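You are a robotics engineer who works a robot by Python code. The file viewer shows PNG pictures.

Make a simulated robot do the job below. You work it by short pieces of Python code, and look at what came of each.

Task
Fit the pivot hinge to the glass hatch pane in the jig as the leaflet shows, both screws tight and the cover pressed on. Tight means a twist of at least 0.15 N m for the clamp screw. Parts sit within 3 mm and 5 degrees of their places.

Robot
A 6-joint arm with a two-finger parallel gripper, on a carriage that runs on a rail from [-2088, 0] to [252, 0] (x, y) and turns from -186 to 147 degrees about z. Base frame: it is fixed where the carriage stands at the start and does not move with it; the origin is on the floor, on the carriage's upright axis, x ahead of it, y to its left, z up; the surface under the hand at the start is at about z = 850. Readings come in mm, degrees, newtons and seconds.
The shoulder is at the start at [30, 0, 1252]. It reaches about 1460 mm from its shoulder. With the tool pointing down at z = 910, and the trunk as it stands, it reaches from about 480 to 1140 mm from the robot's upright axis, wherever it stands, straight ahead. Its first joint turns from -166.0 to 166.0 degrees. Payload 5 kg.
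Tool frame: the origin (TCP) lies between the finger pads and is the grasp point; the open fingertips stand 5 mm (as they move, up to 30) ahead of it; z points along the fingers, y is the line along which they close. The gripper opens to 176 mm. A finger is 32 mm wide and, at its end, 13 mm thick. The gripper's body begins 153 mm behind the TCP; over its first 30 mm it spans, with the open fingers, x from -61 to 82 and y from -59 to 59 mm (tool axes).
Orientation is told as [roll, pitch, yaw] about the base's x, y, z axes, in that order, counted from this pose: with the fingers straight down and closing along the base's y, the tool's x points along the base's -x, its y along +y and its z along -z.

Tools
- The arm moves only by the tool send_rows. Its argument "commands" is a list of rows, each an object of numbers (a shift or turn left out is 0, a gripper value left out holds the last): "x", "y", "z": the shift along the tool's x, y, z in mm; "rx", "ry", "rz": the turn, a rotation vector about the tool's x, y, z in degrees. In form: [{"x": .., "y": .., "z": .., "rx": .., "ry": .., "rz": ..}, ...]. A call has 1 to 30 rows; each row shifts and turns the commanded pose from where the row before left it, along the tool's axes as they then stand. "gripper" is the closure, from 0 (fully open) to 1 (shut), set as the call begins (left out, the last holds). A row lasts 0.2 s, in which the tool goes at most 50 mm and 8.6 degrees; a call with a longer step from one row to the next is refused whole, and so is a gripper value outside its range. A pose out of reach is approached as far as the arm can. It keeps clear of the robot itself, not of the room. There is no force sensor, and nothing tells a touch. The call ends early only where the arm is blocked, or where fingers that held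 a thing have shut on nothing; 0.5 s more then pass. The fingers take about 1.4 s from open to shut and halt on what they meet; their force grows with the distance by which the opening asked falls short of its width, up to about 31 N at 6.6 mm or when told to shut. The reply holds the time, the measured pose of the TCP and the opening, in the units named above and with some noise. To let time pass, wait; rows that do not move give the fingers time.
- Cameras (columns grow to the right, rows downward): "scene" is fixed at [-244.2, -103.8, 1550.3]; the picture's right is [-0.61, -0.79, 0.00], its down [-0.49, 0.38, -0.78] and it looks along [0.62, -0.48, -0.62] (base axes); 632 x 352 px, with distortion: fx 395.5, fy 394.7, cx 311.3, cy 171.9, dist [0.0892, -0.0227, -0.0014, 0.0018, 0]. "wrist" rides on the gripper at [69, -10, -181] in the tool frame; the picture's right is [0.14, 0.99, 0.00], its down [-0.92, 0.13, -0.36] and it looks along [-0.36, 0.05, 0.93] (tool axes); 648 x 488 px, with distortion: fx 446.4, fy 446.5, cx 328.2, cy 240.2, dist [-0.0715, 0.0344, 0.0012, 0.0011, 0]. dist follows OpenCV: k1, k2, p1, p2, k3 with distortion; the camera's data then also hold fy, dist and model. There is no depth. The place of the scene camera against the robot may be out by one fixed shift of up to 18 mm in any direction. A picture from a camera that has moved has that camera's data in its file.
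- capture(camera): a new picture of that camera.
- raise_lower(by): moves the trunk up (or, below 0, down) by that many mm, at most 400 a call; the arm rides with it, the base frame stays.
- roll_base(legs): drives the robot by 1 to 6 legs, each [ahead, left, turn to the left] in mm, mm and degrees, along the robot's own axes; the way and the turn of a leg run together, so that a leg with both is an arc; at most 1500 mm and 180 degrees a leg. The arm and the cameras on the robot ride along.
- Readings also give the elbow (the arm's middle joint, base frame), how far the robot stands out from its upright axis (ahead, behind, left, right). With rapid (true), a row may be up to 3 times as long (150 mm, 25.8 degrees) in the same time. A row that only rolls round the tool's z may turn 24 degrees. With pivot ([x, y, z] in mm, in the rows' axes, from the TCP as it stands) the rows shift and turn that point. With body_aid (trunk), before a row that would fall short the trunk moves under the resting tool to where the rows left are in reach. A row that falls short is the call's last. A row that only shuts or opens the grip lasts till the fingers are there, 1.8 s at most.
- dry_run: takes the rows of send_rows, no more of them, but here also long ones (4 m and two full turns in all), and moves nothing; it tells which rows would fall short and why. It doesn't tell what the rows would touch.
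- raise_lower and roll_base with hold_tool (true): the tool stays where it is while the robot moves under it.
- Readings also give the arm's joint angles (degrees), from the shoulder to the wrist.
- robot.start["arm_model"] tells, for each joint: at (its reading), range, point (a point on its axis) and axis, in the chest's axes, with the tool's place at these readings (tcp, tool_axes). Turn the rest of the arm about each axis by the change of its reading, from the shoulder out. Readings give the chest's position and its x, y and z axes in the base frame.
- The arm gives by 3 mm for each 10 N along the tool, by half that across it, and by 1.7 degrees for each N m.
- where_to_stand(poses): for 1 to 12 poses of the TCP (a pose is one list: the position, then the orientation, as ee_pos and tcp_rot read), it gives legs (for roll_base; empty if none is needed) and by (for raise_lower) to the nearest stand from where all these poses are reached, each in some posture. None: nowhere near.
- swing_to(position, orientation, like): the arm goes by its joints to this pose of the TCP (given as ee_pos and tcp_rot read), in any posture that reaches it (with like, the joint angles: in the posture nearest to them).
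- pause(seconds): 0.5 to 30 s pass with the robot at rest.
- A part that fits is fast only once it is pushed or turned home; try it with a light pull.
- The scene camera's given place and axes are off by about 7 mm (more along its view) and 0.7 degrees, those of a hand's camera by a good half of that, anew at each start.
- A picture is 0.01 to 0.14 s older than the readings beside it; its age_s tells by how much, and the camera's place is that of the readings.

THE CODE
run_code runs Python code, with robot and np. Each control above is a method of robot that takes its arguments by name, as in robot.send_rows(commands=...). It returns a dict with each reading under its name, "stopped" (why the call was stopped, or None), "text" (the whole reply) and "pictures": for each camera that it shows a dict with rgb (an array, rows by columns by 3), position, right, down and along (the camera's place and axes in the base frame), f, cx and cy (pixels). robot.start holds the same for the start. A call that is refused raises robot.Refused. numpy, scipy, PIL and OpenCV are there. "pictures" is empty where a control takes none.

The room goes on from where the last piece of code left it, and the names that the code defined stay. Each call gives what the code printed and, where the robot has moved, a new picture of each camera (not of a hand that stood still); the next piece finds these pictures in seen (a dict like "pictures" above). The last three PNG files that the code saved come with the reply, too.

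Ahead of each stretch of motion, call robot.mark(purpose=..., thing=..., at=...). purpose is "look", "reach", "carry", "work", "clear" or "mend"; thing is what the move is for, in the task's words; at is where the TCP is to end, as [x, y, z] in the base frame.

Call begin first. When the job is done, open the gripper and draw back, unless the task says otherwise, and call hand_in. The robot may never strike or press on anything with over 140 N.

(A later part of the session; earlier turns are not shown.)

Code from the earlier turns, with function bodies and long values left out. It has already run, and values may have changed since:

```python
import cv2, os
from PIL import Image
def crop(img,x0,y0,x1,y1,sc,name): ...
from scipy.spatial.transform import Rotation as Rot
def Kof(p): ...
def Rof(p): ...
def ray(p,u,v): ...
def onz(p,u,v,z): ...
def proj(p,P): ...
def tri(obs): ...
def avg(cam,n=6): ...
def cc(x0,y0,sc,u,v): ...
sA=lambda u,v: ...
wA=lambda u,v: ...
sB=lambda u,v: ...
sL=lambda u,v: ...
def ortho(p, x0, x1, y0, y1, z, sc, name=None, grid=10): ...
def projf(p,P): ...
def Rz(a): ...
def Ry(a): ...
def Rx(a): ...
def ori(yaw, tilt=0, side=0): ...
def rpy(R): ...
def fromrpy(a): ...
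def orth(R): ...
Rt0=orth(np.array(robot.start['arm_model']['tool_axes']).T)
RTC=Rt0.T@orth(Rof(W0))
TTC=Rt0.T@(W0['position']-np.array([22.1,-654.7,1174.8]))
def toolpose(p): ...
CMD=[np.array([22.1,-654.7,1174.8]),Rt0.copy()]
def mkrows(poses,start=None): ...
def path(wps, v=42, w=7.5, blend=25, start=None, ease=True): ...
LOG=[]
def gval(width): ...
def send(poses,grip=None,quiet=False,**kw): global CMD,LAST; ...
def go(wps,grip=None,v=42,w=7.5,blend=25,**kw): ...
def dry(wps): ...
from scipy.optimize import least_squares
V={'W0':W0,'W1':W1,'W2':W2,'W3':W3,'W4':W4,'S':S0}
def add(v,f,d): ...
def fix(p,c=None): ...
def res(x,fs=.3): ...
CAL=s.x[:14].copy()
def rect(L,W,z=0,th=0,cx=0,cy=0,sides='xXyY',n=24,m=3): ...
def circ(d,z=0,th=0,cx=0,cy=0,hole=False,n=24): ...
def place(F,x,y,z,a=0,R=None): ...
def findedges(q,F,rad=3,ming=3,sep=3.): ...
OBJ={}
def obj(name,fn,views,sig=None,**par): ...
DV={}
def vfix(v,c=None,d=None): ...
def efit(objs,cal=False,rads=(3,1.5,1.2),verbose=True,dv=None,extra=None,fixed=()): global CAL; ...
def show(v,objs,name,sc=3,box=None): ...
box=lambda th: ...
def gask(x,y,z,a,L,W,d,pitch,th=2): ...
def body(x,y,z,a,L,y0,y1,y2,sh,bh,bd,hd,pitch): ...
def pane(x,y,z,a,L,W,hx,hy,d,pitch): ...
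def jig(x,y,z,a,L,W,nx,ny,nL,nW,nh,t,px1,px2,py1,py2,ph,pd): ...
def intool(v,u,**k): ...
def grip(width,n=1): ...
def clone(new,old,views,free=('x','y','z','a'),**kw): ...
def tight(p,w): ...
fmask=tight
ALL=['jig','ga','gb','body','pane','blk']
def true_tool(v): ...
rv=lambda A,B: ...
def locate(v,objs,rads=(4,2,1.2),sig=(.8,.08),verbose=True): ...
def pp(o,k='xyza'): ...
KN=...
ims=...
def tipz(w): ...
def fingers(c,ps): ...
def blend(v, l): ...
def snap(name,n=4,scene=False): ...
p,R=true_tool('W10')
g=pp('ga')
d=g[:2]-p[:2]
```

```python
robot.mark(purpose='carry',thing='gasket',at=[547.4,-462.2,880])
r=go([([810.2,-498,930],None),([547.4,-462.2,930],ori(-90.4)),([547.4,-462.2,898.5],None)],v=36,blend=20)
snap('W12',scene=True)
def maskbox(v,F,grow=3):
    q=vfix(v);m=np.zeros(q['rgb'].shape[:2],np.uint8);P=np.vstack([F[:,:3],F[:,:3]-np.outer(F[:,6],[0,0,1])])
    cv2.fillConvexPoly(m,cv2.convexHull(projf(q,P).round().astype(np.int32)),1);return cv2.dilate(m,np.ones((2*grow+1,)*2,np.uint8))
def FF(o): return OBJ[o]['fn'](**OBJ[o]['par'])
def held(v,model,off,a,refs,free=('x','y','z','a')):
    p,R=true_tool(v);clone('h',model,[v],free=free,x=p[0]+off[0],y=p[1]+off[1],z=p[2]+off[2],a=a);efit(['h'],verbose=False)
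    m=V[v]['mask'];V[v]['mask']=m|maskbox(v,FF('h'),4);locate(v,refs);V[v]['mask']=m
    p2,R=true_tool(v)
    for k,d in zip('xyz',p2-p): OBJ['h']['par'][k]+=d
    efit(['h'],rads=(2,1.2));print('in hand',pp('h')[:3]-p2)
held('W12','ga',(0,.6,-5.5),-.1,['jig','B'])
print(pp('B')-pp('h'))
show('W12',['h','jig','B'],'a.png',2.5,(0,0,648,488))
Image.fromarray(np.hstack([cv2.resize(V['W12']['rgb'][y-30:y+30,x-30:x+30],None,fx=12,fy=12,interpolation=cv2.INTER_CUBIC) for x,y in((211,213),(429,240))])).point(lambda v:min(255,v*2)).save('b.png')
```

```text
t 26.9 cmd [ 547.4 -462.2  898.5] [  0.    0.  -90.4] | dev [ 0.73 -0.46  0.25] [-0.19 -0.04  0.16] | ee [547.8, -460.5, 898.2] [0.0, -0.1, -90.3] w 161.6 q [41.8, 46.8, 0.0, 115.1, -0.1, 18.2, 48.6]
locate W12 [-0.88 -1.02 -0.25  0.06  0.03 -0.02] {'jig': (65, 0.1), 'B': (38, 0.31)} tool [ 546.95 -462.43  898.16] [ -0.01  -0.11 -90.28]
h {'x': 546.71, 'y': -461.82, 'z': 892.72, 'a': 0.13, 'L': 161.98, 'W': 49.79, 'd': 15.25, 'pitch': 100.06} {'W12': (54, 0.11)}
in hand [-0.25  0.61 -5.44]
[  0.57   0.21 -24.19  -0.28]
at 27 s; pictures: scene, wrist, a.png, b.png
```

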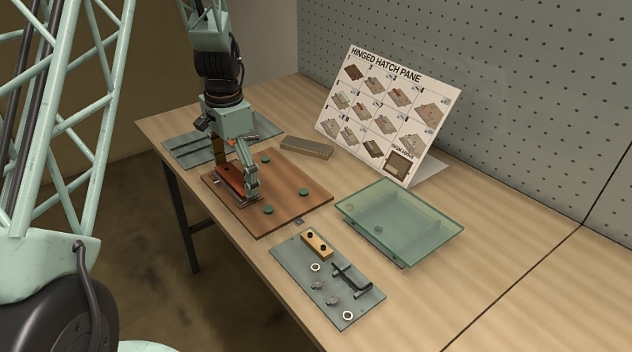

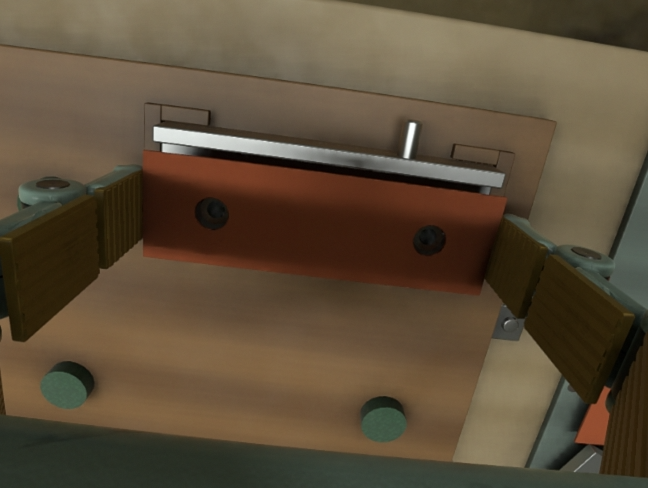

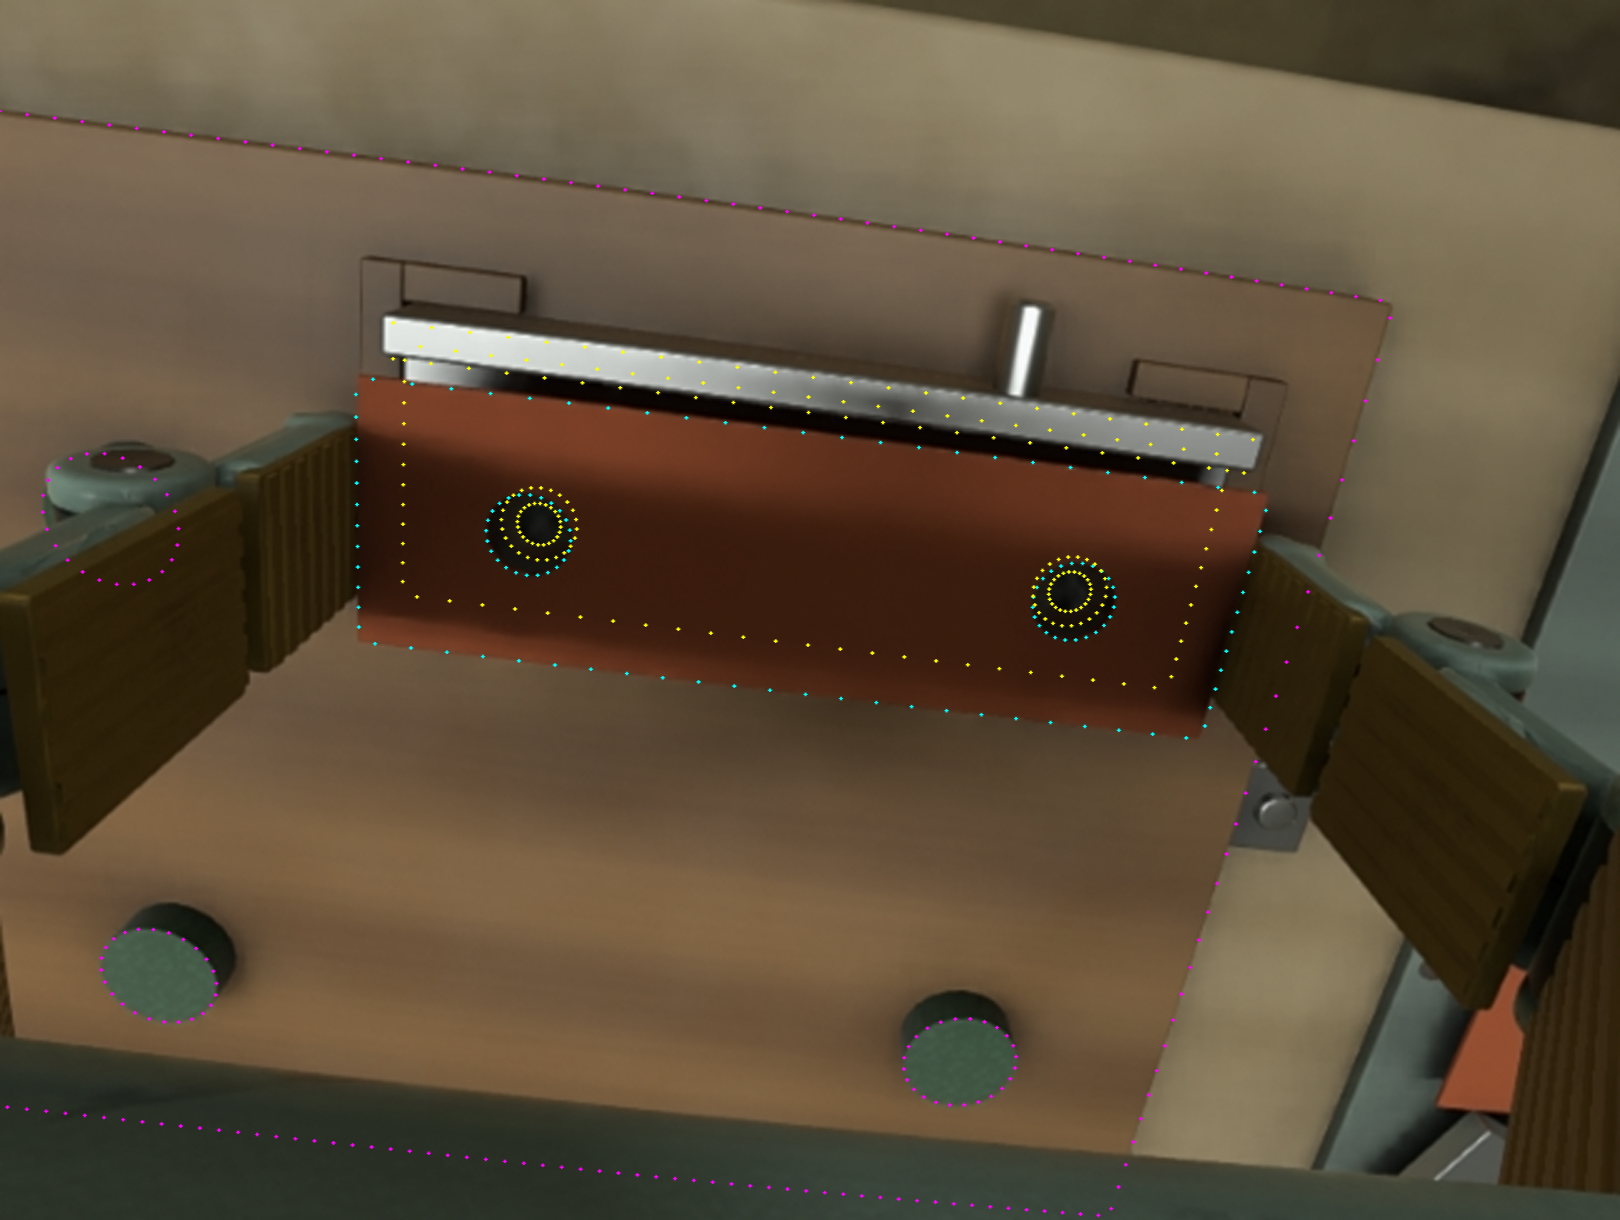

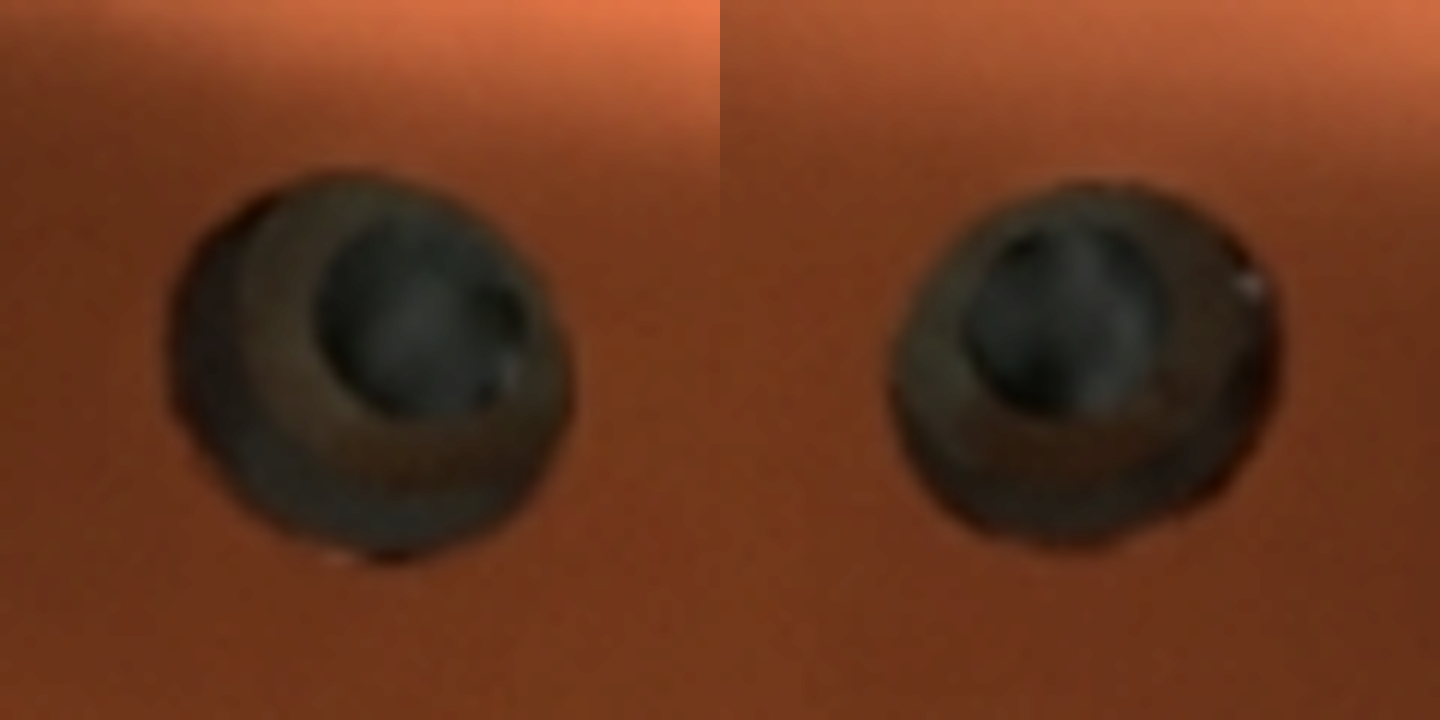

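```python
def holes(x,y,z,a,d,pitch): return place([circ(d,0,0,-pitch/2,0,True,32),circ(d,0,0,pitch/2,0,True,32)],x,y,z,a)
_fe=findedges
MING=[3]
def findedges(q,F,rad=3,ming=None,sep=3.): return _fe(q,F,rad,MING[0],sep)
MING[0]=1.5
obj('bh',holes,['W12'],sig=dict(pitch=0),x=547.3,y=-461.6,z=887,a=-.15,d=8,pitch=100);efit(['bh'],rads=(1.5,1))
obj('bh',holes,['W9'],sig=dict(pitch=0),x=547.3,y=-461.6,z=887,a=-.15,d=8,pitch=100);efit(['bh'],rads=(1.5,1))
obj('bh',holes,['W9','W12'],sig=dict(pitch=0),x=547.3,y=-461.6,z=887,a=-.15,d=8,pitch=100);efit(['bh'],rads=(1.5,1))
MING[0]=3
obj('sp',lambda x,y,z,a,L,W:place([rect(L,W,0,0,m=1.5)],x,y,z,a),['W9','W12'],x=547.3,y=-431.8,z=881.5,a=-.15,L=162,W=6.5);efit(['sp'],rads=(1.5,1))
show('W12',['bh','sp','h'],'a.png',4)
```

```text
bh {'x': 547.38, 'y': -461.75, 'z': 886.68, 'a': -0.16, 'd': 8.24, 'pitch': 100.0} {'W12': (57, 0.08)}
bh {'x': 547.25, 'y': -461.62, 'z': 887.06, 'a': -0.15, 'd': 8.02, 'pitch': 100.0} {'W9': (64, 0.11)}
bh {'x': 547.3, 'y': -461.63, 'z': 886.96, 'a': -0.16, 'd': 8.08, 'pitch': 100.0} {'W9': (64, 0.12), 'W12': (57, 0.16)}
sp {'x': 547.4, 'y': -431.52, 'z': 880.71, 'a': -0.12, 'L': 162.41, 'W': 6.52} {'W9': (72, 0.14), 'W12': (71, 0.11)}
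at 27 s; pictures: a.png
```

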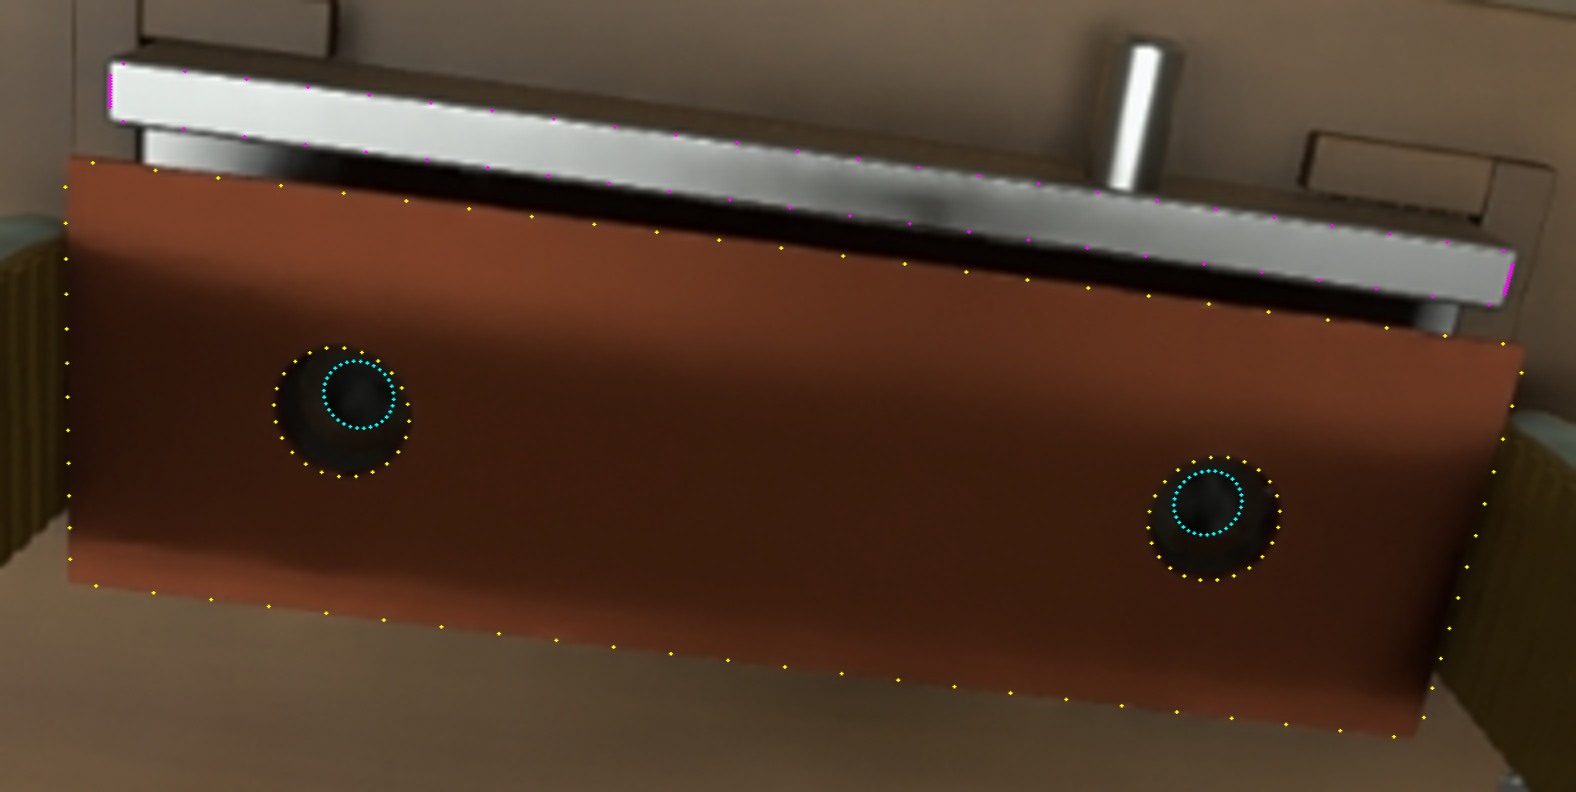

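```python
OBJ['B']['par'].update(sh=12.2,y1=26.8,y2=33.3,L=162.3)
def nudge(dx=0,dy=0,dz=0,da=0,n=1,**k):
    p,R=CMD;return send([(p+np.array([dx,dy,dz])*(i+1)/n,Rz(da*(i+1)/n)@R) for i in range(n)],**k)
nudge(.62,.15,-1.7,-.29)
snap('W13');held('W13','ga',(-.2,.6,-5.5),-.1,['jig','B']);print(pp('B')-pp('h'))
```

```text
t 27.6 cmd [ 548.02 -462.05  896.8 ] [  0.     0.   -90.69] | dev [-0.85 -2.   -1.05] [-0.13  0.1  -0.07] | ee [548.6, -462.4, 895.8] [0.0, -0.1, -90.7] w 161.6 q [41.8, 47.0, 0.0, 115.0, -0.1, 18.0, 49.1]
locate W13 [-0.35  0.36  0.24 -0.02 -0.03 -0.06] {'jig': (65, 0.08), 'B': (54, 0.15)} tool [ 547.55 -462.93  896.04] [ -0.04  -0.14 -90.8 ]
h {'x': 547.3, 'y': -462.25, 'z': 890.72, 'a': -0.36, 'L': 161.98, 'W': 49.79, 'd': 15.25, 'pitch': 100.06} {'W13': (54, 0.13)}
in hand [-0.25  0.69 -5.32]
[ -0.03   0.64 -22.19   0.2 ]
at 28 s; pictures: scene, wrist
```

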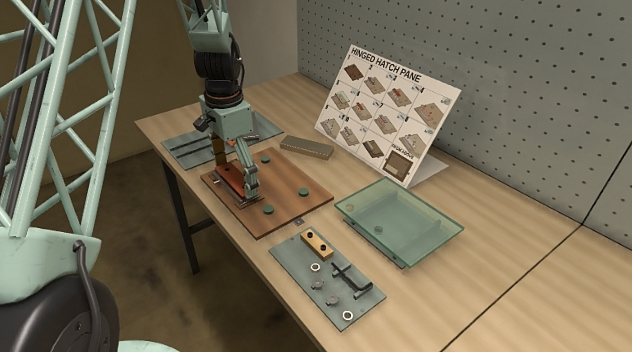

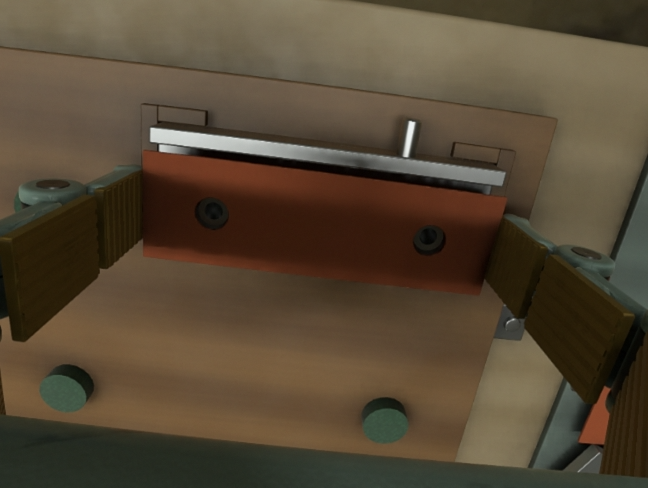

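```python
nudge(0,.55,-1.2,.08)
snap('W14');held('W14','ga',(-.2,.6,-5.5),-.1,['jig','B']);print(pp('B')-pp('h'))
```

```text
t 28.1 cmd [ 548.02 -461.5   895.6 ] [  0.     0.   -90.61] | dev [-1.09 -2.65 -0.82] [ 0.03 -0.07 -0.13] | ee [547.1, -462.9, 894.9] [0.0, -0.1, -90.7] w 161.6 q [41.8, 47.1, 0.0, 115.0, -0.1, 17.9, 49.1]
locate W14 [ 0.29  0.59 -0.25 -0.03 -0.01 -0.01] {'jig': (64, 0.08), 'B': (56, 0.13)} tool [ 547.33 -463.02  894.63] [  0.06  -0.03 -90.74]
h {'x': 547.25, 'y': -461.95, 'z': 890.03, 'a': -0.36, 'L': 161.98, 'W': 49.79, 'd': 15.25, 'pitch': 100.06} {'W14': (52, 0.18)}
in hand [-0.08  1.07 -4.6 ]
[  0.03   0.34 -21.5    0.21]
at 28 s; pictures: scene, wrist
```

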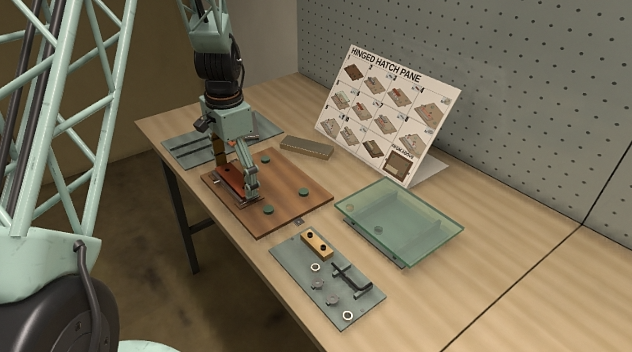

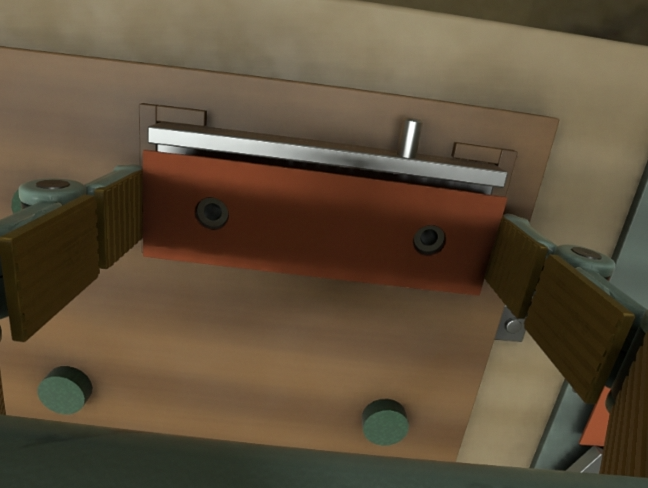

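```python
def diff(a,b,name,k=4,sc=2.5):
    A=V[a]['rgbf'];B=V[b]['rgbf'];B=B*A.mean()/B.mean();crop(np.clip(128+k*(A-B),0,255).astype(np.uint8),0,0,648,488,sc,name)
diff('W13','W14','a.png')
Image.fromarray(np.hstack([cv2.resize(V['W14']['rgb'][y-30:y+30,x-30:x+30],None,fx=12,fy=12,interpolation=cv2.INTER_CUBIC) for x,y in((211,213),(429,240))])).point(lambda v:min(255,v*2)).save('b.png')
MING[0]=1.5
obj('bh',holes,['W14'],sig=dict(pitch=0,z=0),x=547.3,y=-461.6,z=887,a=-.15,d=8,pitch=100);efit(['bh'],rads=(1.5,1))
clone('h','ga',['W14'],free='xya',x=547.2,y=-462.2,z=889.2,a=-.3);efit(['h'])
MING[0]=3
print(LAST['text'])
```

```text
bh {'x': 547.25, 'y': -461.76, 'z': 887.0, 'a': -0.13, 'd': 8.12, 'pitch': 100.0} {'W14': (64, 0.06)}
h {'x': 547.07, 'y': -462.37, 'z': 889.2, 'a': -0.37, 'L': 161.98, 'W': 49.79, 'd': 15.25, 'pitch': 100.06} {'W14': (54, 0.19)}
clock: 28.1
ee_pos: [547.1, -462.9, 894.9]
tcp_rot: [0.0, -0.1, -90.7]
grip_width: 161.6
joint angles: [41.8, 47.1, 0.0, 115.0, -0.1, 17.9, 49.1]
elbow: [405.7, -338.6, 1660.5]
joints allow a turn about the tool's z of: [120.0, -220.0]
trunk travel left (down, up): [-219.0, 131.0]
robot x, y, heading: [-2.2, -2.2, -0.1]
stands out: [660.0, 2318.0, 309.0, 531.0]
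chest position: [0.0, 0.6, 1252.3]
chest axes: [[1.0, 0.0, -0.0001], [0.0, 1.0, 0.0001], [0.0001, -0.0001, 1.0]]
at 28 s; pictures: a.png, b.png
```

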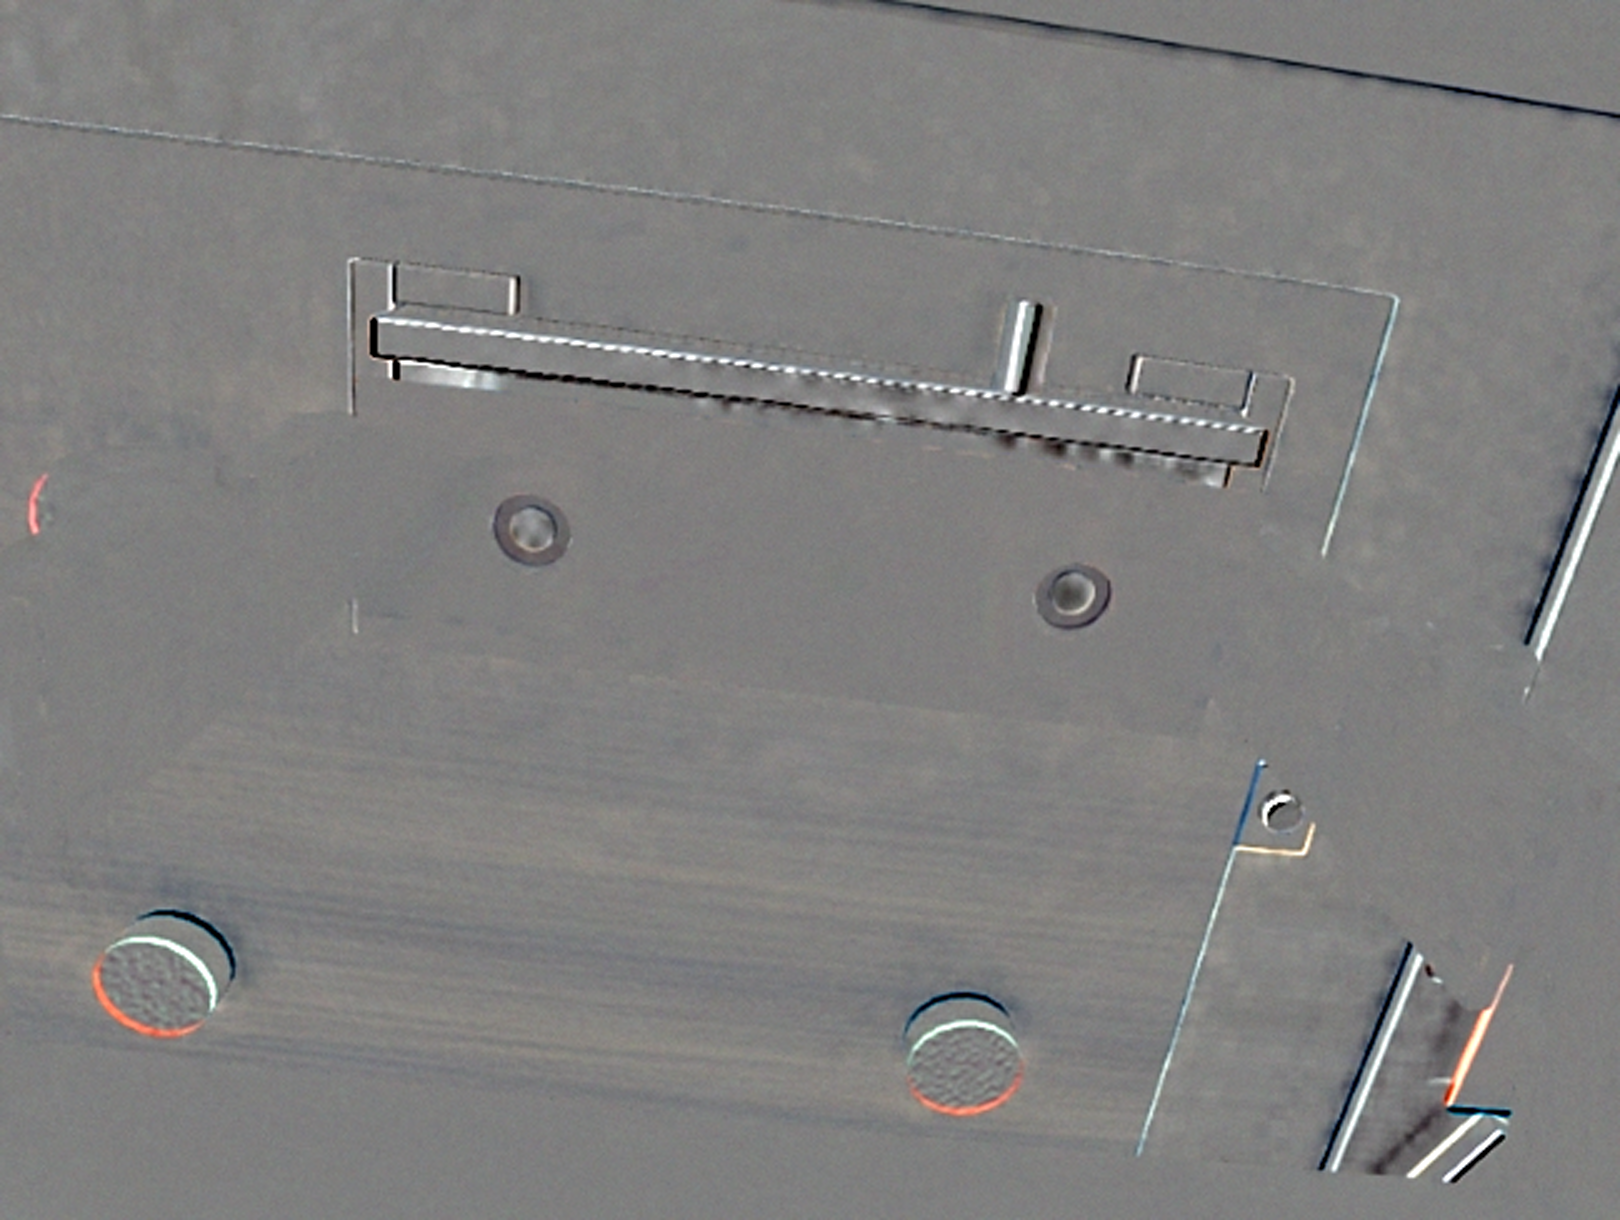

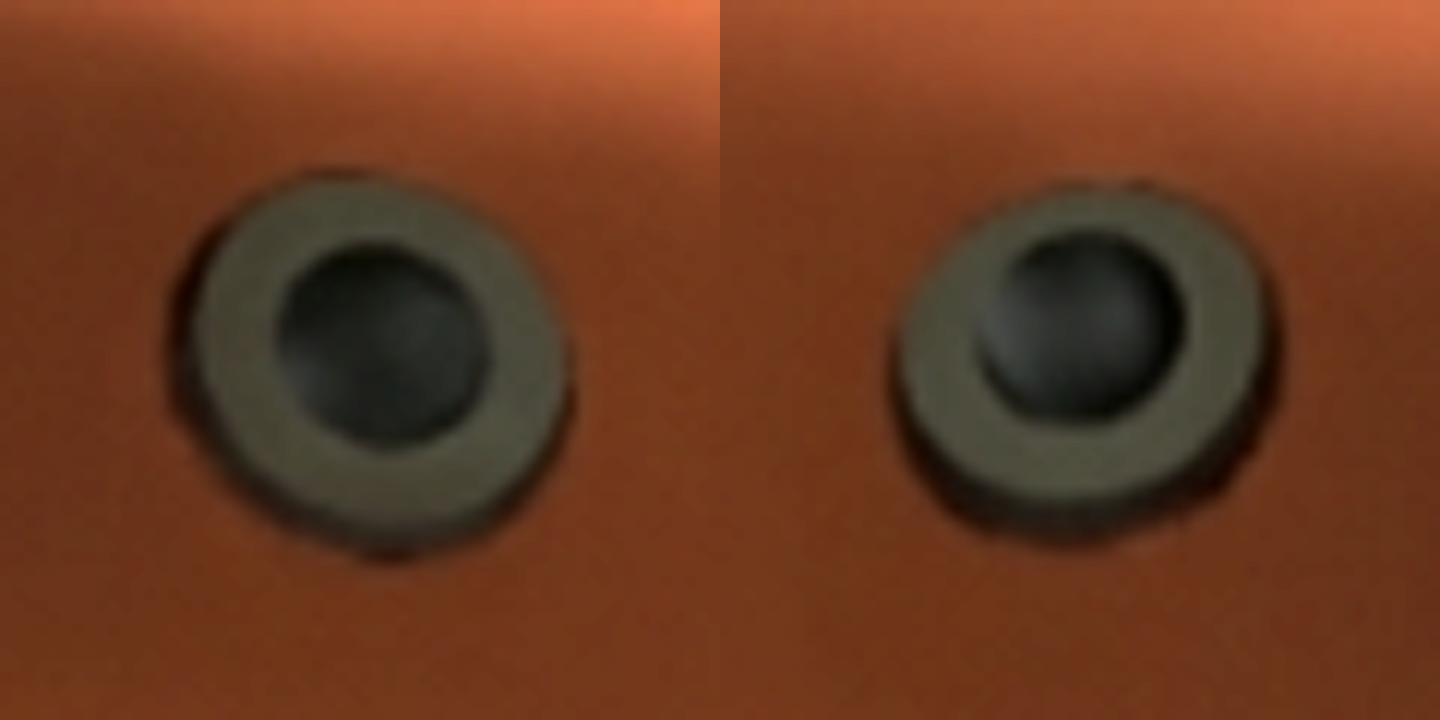

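```python
nudge(.15,.6,0,.1)
snap('W15');held('W15','ga',(-.2,.6,-5.4),-.1,['jig','B'],free='xya');print(pp('B')-pp('h'),LAST['elbow'])
```

```text
t 28.4 cmd [ 548.17 -460.9   895.6 ] [  0.     0.   -90.51] | dev [-0.99 -2.64 -1.93] [-0.13 -0.06 -0.24] | ee [547.9, -461.3, 895.3] [0.0, -0.2, -90.7] w 161.6 q [41.7, 47.1, 0.0, 115.0, -0.1, 17.8, 49.2]
locate W15 [ 0.38  0.12 -0.06 -0.   -0.02 -0.06] {'jig': (59, 0.1), 'B': (52, 0.18)} tool [ 547.92 -462.32  894.43] [  0.07  -0.15 -90.79]
h {'x': 547.78, 'y': -461.66, 'z': 889.03, 'a': -0.42, 'L': 161.98, 'W': 49.79, 'd': 15.25, 'pitch': 100.06} {'W15': (54, 0.25)}
in hand [-0.14  0.66 -5.4 ]
[ -0.51   0.05 -20.5    0.26] [405.7, -338.6, 1660.5]
at 28 s; pictures: scene, wrist
```

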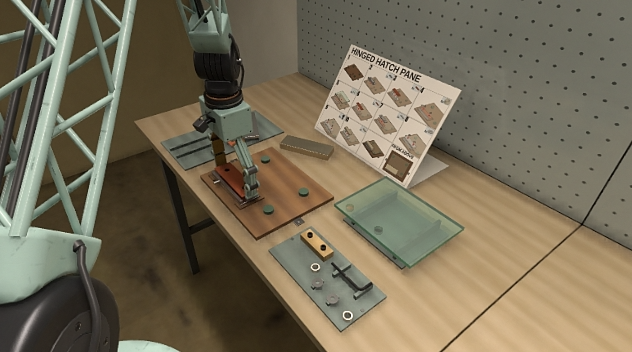

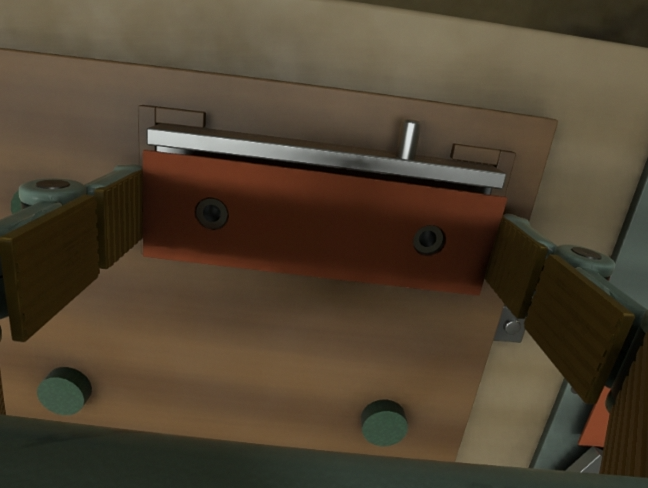

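```python
nudge(-.45,0,-2,.1,n=2)
snap('W16');held('W16','ga',(-.2,.6,-5.4),-.1,['jig','B'],free='xya');print(pp('B')-pp('h'),LAST['elbow'])
diff('W15','W16','a.png',sc=1.5)
Image.fromarray(np.hstack([cv2.resize(V['W16']['rgb'][y-30:y+30,x-30:x+30],None,fx=12,fy=12,interpolation=cv2.INTER_CUBIC) for x,y in((211,213),(429,240))])).point(lambda v:min(255,v*2)).save('b.png')
```

```text
t 29.1 cmd [ 547.72 -460.9   893.6 ] [  0.     0.   -90.41] | dev [ 0.17 -0.55 -1.01] [-0.13 -0.12 -0.3 ] | ee [546.5, -460.7, 893.3] [0.0, -0.2, -90.7] w 161.6 q [41.7, 47.2, 0.0, 115.2, -0.1, 17.6, 49.2]
locate W16 [ 0.11 -0.52  0.31 -0.01 -0.01 -0.06] {'jig': (54, 0.1), 'B': (45, 0.15)} tool [ 547.28 -461.63  893.26] [  0.09  -0.16 -90.77]
h {'x': 546.94, 'y': -460.98, 'z': 887.86, 'a': -0.43, 'L': 161.98, 'W': 49.79, 'd': 15.25, 'pitch': 100.06} {'W16': (54, 0.15)}
in hand [-0.34  0.65 -5.4 ]
[  0.34  -0.63 -19.34   0.28] [409.0, -336.6, 1661.5]
at 29 s; pictures: scene, wrist, a.png, b.png
```

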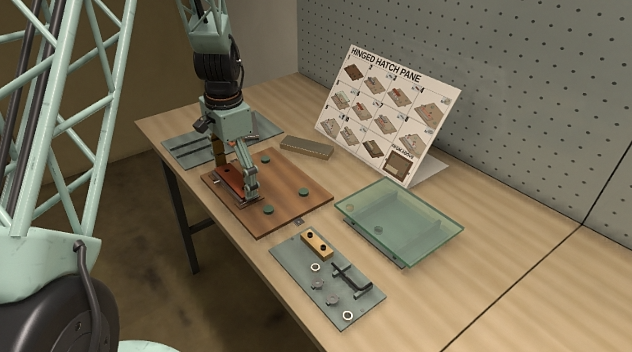

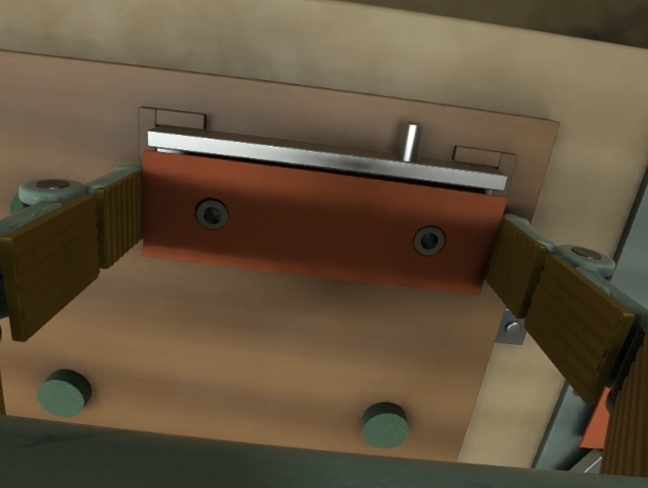

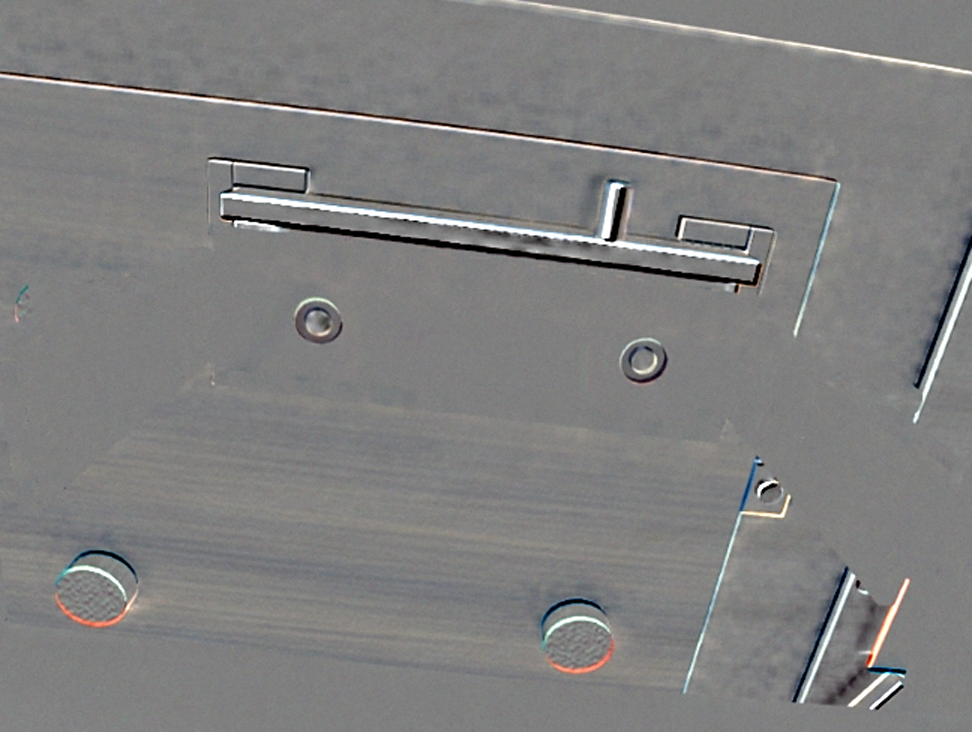

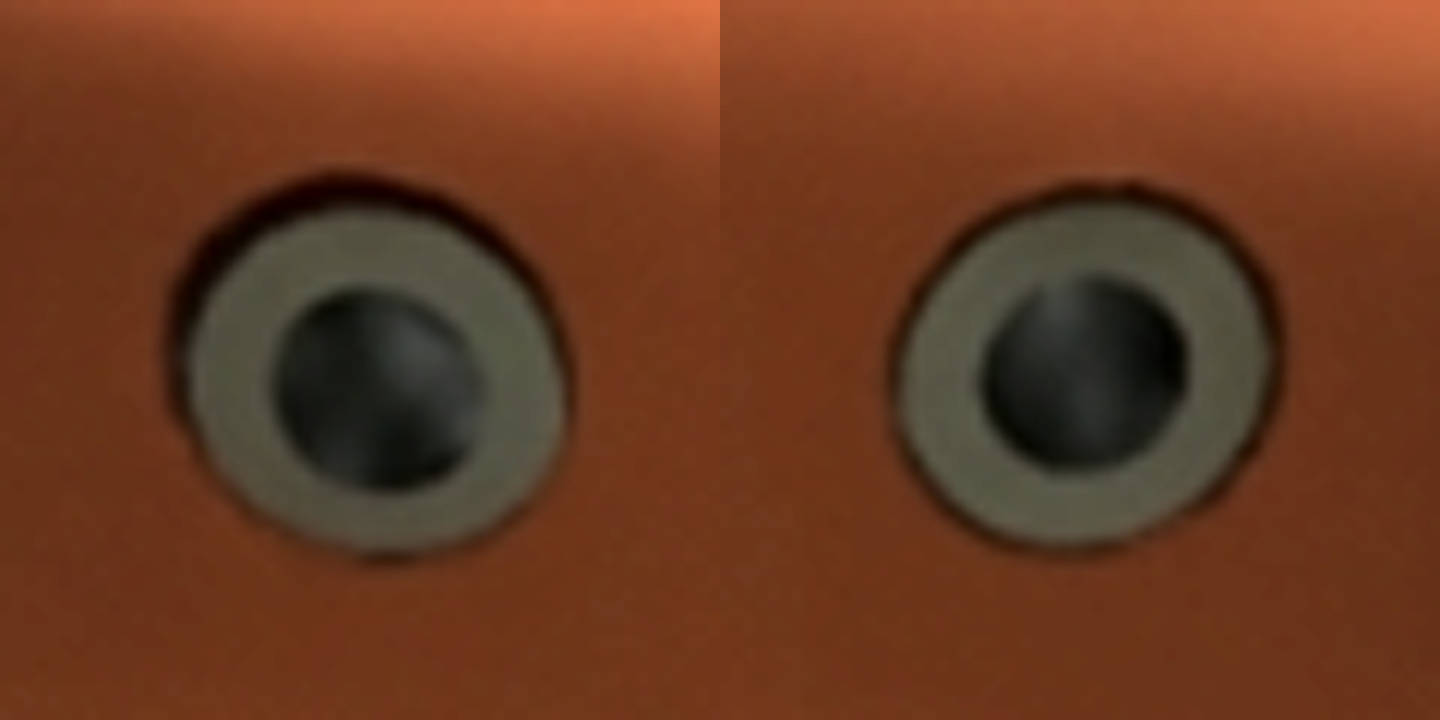

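```python
r=go([([547.8,-461.3,880.6],None)],v=6)
snap('W17');held('W17','ga',(-.2,.6,-5.4),-.1,['jig'],free='xya')
robot.mark(purpose='clear',thing='gasket',at=[548,-461,930])
r=grip(176);snap('W18');locate('W18',['jig'])
clone('G1','ga',['W18'],x=547.3,y=-461.6,z=871,a=-.15);efit(['G1'])
obj('bh',holes,['W18'],sig=dict(pitch=0),x=547.3,y=-461.6,z=887,a=-.15,d=8,pitch=100);efit(['bh'],rads=(2,1))
show('W18',['G1','bh'],'a.png',3)
AM=robot.start['arm_model'];CH=np.array([0,0,1252.2])
def fk(q,ch=None,pts=False):
    ch=CH if ch is None else ch
    R=np.eye(3);t=np.zeros(3);P=[]
    for i in range(7):
        p=np.array(AM['point'][i]);P.append(R@p+t+ch)
        if i==2: continue
        a=np.array(AM['axis'][i]);Ri=Rot.from_rotvec(a/np.linalg.norm(a)*(q[i]-AM['at'][i]),degrees=True).as_matrix()
        t=R@(p-Ri@p)+t;R=R@Ri
    out=(R@AM['tcp']+t+ch,R@Rt0)
    return out+(np.array(P),) if pts else out
def ik(p,R,q0=None,ch=None):
    q0=np.array(LAST['joint angles'] if q0 is None else q0,float)
    def f(q):
        a,B=fk(q,ch);return np.r_[a-p,5*rv(B,R),1e-3*(q-q0)]
    s=least_squares(f,q0);return s.x,np.abs(s.fun[:6]).max()
for ch in([0,0,1252],[0,0,1382],[-100,0,1252],[-100,0,1382]):
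    print(ch)
    for p in([547,-461,900],[189,-459,884],[56,-436,884],[56,-436,925],[103,-436,890],[212,-502,900],[805,-657,895]):
        q,e=ik(np.array(p),ori(-90),ch=np.array(ch));print('  ',p,q.round(1),round(e,2))
```

```text
t 30.0 cmd [ 547.8 -461.3  880.6] [  0.     0.   -90.41] | dev [-0.64 -0.76 -0.04] [-0.04 -0.07 -0.29] | ee [546.4, -460.7, 881.4] [0.1, -0.1, -90.7] w 161.6 q [41.7, 48.3, 0.0, 115.1, 0.0, 16.6, 48.9]
locate W17 [-0.01 -0.44 -0.18 -0.02 -0.01  0.02] {'jig': (37, 0.07)} tool [ 546.84 -461.87  880.83] [  0.09  -0.08 -90.69]
h {'x': 546.46, 'y': -461.23, 'z': 875.43, 'a': -0.38, 'L': 161.98, 'W': 49.79, 'd': 15.25, 'pitch': 100.06} {'W17': (53, 0.19)}
in hand [-0.38  0.65 -5.4 ]
t 30.8 cmd [ 547.8 -461.3  880.6] [  0.     0.   -90.41] | dev [ 0.36 -1.95 -1.12] [-0.04 -0.14 -0.24] | ee [547.2, -460.5, 880.2] [0.1, -0.1, -90.7] w 175.8 q [41.8, 48.4, 0.0, 115.0, 0.2, 16.6, 48.7]
locate W18 [-0.22 -0.31 -0.23  0.02  0.01 -0.02] {'jig': (38, 0.08)} tool [ 547.4  -462.13  879.59] [  0.12  -0.04 -90.69]
G1 {'x': 547.32, 'y': -461.66, 'z': 870.29, 'a': -0.38, 'L': 161.98, 'W': 49.79, 'd': 15.25, 'pitch': 100.06} {'W18': (74, 0.29)}
bh {'x': 547.37, 'y': -461.21, 'z': 886.98, 'a': -0.01, 'd': 8.11, 'pitch': 100.0} {'W18': (64, 0.07)}
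[0, 0, 1252]
   [547, -461, 900] [ 41.7  46.6   0.  115.2  -0.   18.2  48.3] 0.0
   [189, -459, 884] [ 70.9  43.8   0.  141.2  -0.   -5.   19.1] 0.0
   [56, -436, 884] [ 86.6  44.1  -0.  147.1  -0.  -11.2   3.4] 0.0
   [56, -436, 925] [ 86.6  38.7   0.  147.3  -0.   -6.    3.4] 0.0
   [103, -436, 890] [ 80.5  43.3   0.  146.6  -0.   -9.8   9.5] 0.0
   [212, -502, 900] [ 70.1  42.4   0.  135.4   0.    2.2  19.9] 0.0
   [805, -657, 895] [40.3 66.1 -0.  60.6 -0.  53.2 49.7] 0.0
[0, 0, 1382]
   [547, -461, 900] [ 41.7  57.8   0.  113.1   0.    9.1  48.3] 0.0
   [189, -459, 884] [ 70.9  58.8  -0.  138.   -0.  -16.8  19.1] 0.0
   [56, -436, 884] [ 86.6  60.2   0.  143.7  -0.  -23.9   3.4] 0.0
   [56, -436, 925] [ 86.6  55.4  -0.  145.2  -0.  -20.6   3.4] 0.0
   [103, -436, 890] [ 80.5  59.3   0.  143.3  -0.  -22.7   9.5] 0.0
   [212, -502, 900] [ 70.1  56.3  -0.  133.   -0.   -9.3  19.9] 0.0
   [805, -657, 895] [40.3 74.5 -0.  57.8 -0.  47.6 49.7] 0.0
[-100, 0, 1252]
   [547, -461, 900] [ 36.8  49.8   0.  104.4  -0.   25.8  53.2] 0.0
   [189, -459, 884] [ 60.6  44.    0.  136.2  -0.1  -0.2  29.6] 0.0
   [56, -436, 884] [ 73.9  43.9  -0.  145.1  -0.   -9.   16.1] 0.0
   [56, -436, 925] [ 73.9  38.7  -0.  145.2  -0.   -4.   16.1] 0.0
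   [103, -436, 890] [ 68.4  43.1  -0.  143.3  -0.   -6.4  21.6] 0.0
   [212, -502, 900] [ 60.7  43.1   0.  130.3   0.    6.6  29.3] 0.0
   [805, -657, 895] [36.9 76.2 -0.  36.  -0.  67.8 53.1] 0.0
[-100, 0, 1382]
   [547, -461, 900] [ 36.8  60.   -0.  102.4  -0.   17.6  53.2] 0.0
   [189, -459, 884] [ 60.6  58.1   0.  133.2  -0.  -11.3  29.4] 0.0
   [56, -436, 884] [ 73.9  59.6  -0.  141.7  -0.  -21.4  16.1] 0.0
   [56, -436, 925] [ 73.9  54.8  -0.  143.2  -0.  -18.1  16.1] 0.0
   [103, -436, 890] [ 68.4  58.5   0.  140.2  -0.  -18.7  21.6] 0.0
   [212, -502, 900] [ 60.7  56.2  -0.  127.9  -0.   -4.2  29.3] 0.0
   [805, -657, 895] [36.9 85.1  0.  30.7 -0.  64.2 53.1] 0.0
at 31 s; pictures: scene, wrist, a.png
```

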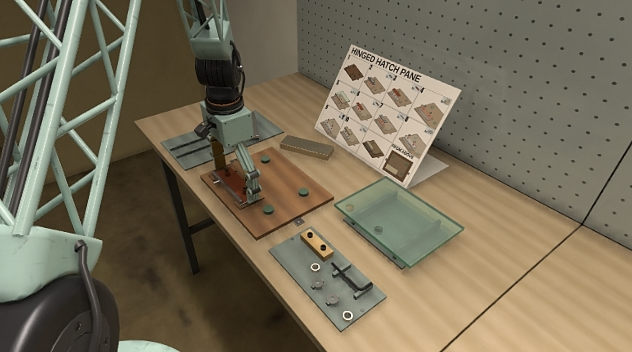

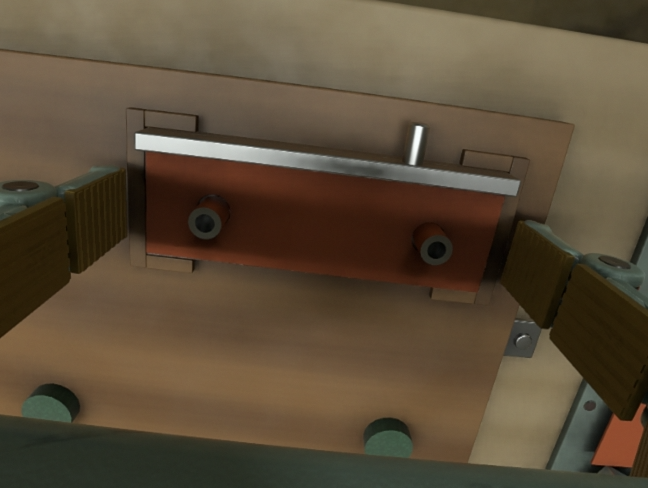

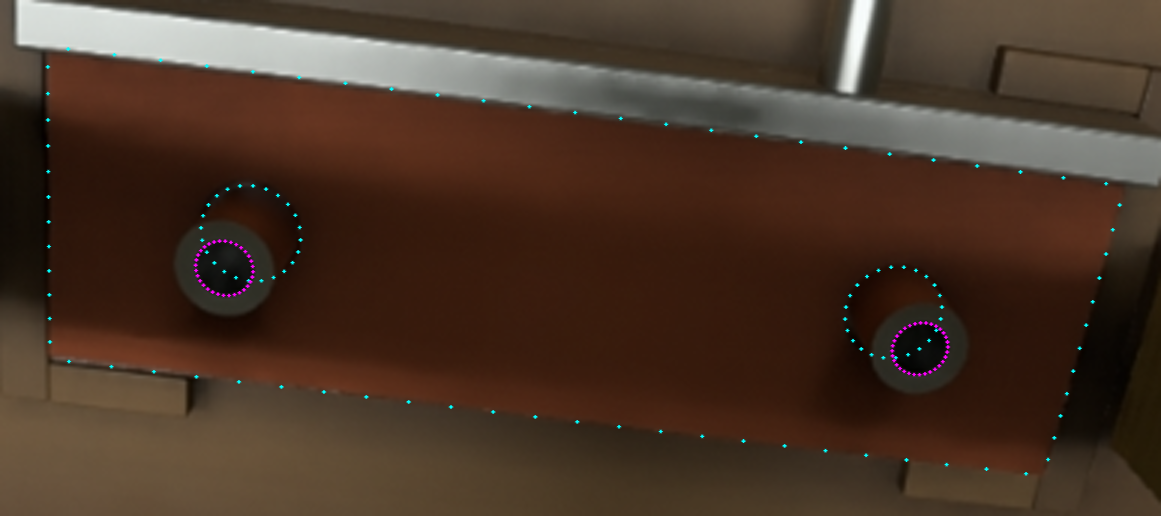

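```python
OBJ['B']['par'].update(x=547.37,y=-461.25,a=-.03)
robot.mark(purpose='reach',thing='bush',at=[189,-459,884])
r=go([([547.8,-461.3,945],None),([450,-461,960],ori(-83))],blend=25)
snap('W19',scene=True)
r=robot.raise_lower(by=-170,hold_tool=True);print(r['text'])
LAST=r;CH=np.array(r['chest position'])
```

```text
t 32.5 cmd [ 450. -461.  960.] [  0.   0. -83.] | dev [-0.72 -1.81  1.16] [-0.29 -0.34  0.02] | ee [449.0, -461.8, 960.5] [0.4, -0.3, -83.0] w 175.8 q [47.8, 38.8, 0.0, 124.4, 0.4, 16.4, 34.7]
clock: 35.5
ee_pos: [450.9, -460.2, 961.1]
tcp_rot: [0.1, -0.1, -82.9]
grip_width: 175.8
joint angles: [47.7, 25.1, 0.0, 119.9, -0.1, 34.7, 35.4]
elbow: [243.7, -234.0, 1652.0]
trunk travel left (down, up): [-49.0, 301.0]
robot x, y, heading: [-2.2, -2.2, -0.1]
stands out: [570.0, 2318.0, 309.0, 533.0]
chest position: [0.4, 0.6, 1084.3]
chest axes: [[1.0, 0.0, 0.0], [0.0, 1.0, 0.0], [0.0, 0.0, 1.0]]
at 35 s; pictures: scene, wrist
```

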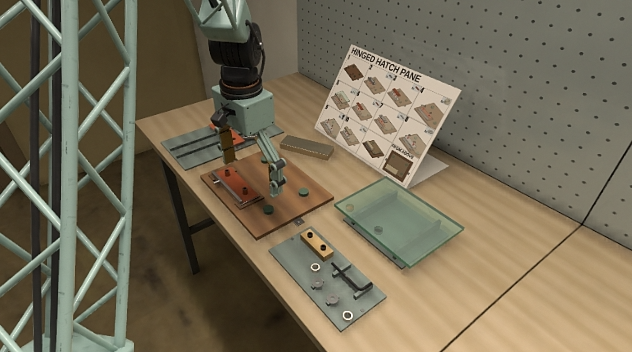

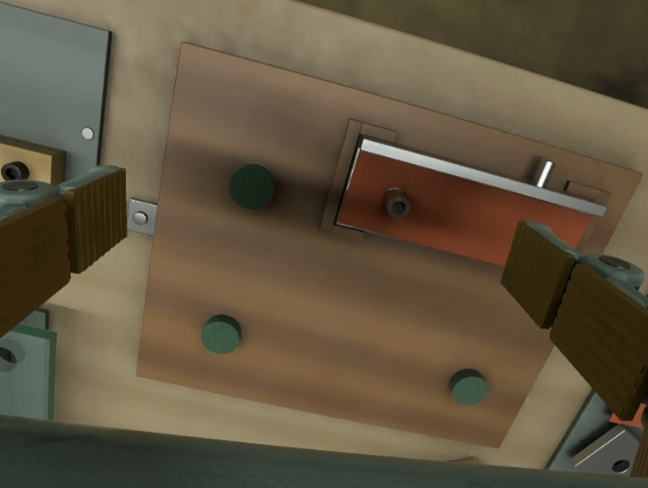

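```python
r=go([([185,-455,945],ori(-70))])
snap('W20',scene=True)
crop(V['W20']['rgb'],0,0,648,488,2.5,'a.png')
```

```text
t 37.7 cmd [ 185. -455.  945.] [  0.   0. -70.] | dev [ 0.56 -0.45 -1.11] [ 0.07 -0.61  0.02] | ee [185.6, -456.1, 944.7] [0.6, -0.1, -70.1] w 175.8 q [71.5, 18.2, 0.0, 137.5, 1.3, 24.2, -2.6]
at 38 s; pictures: scene, wrist, a.png
```

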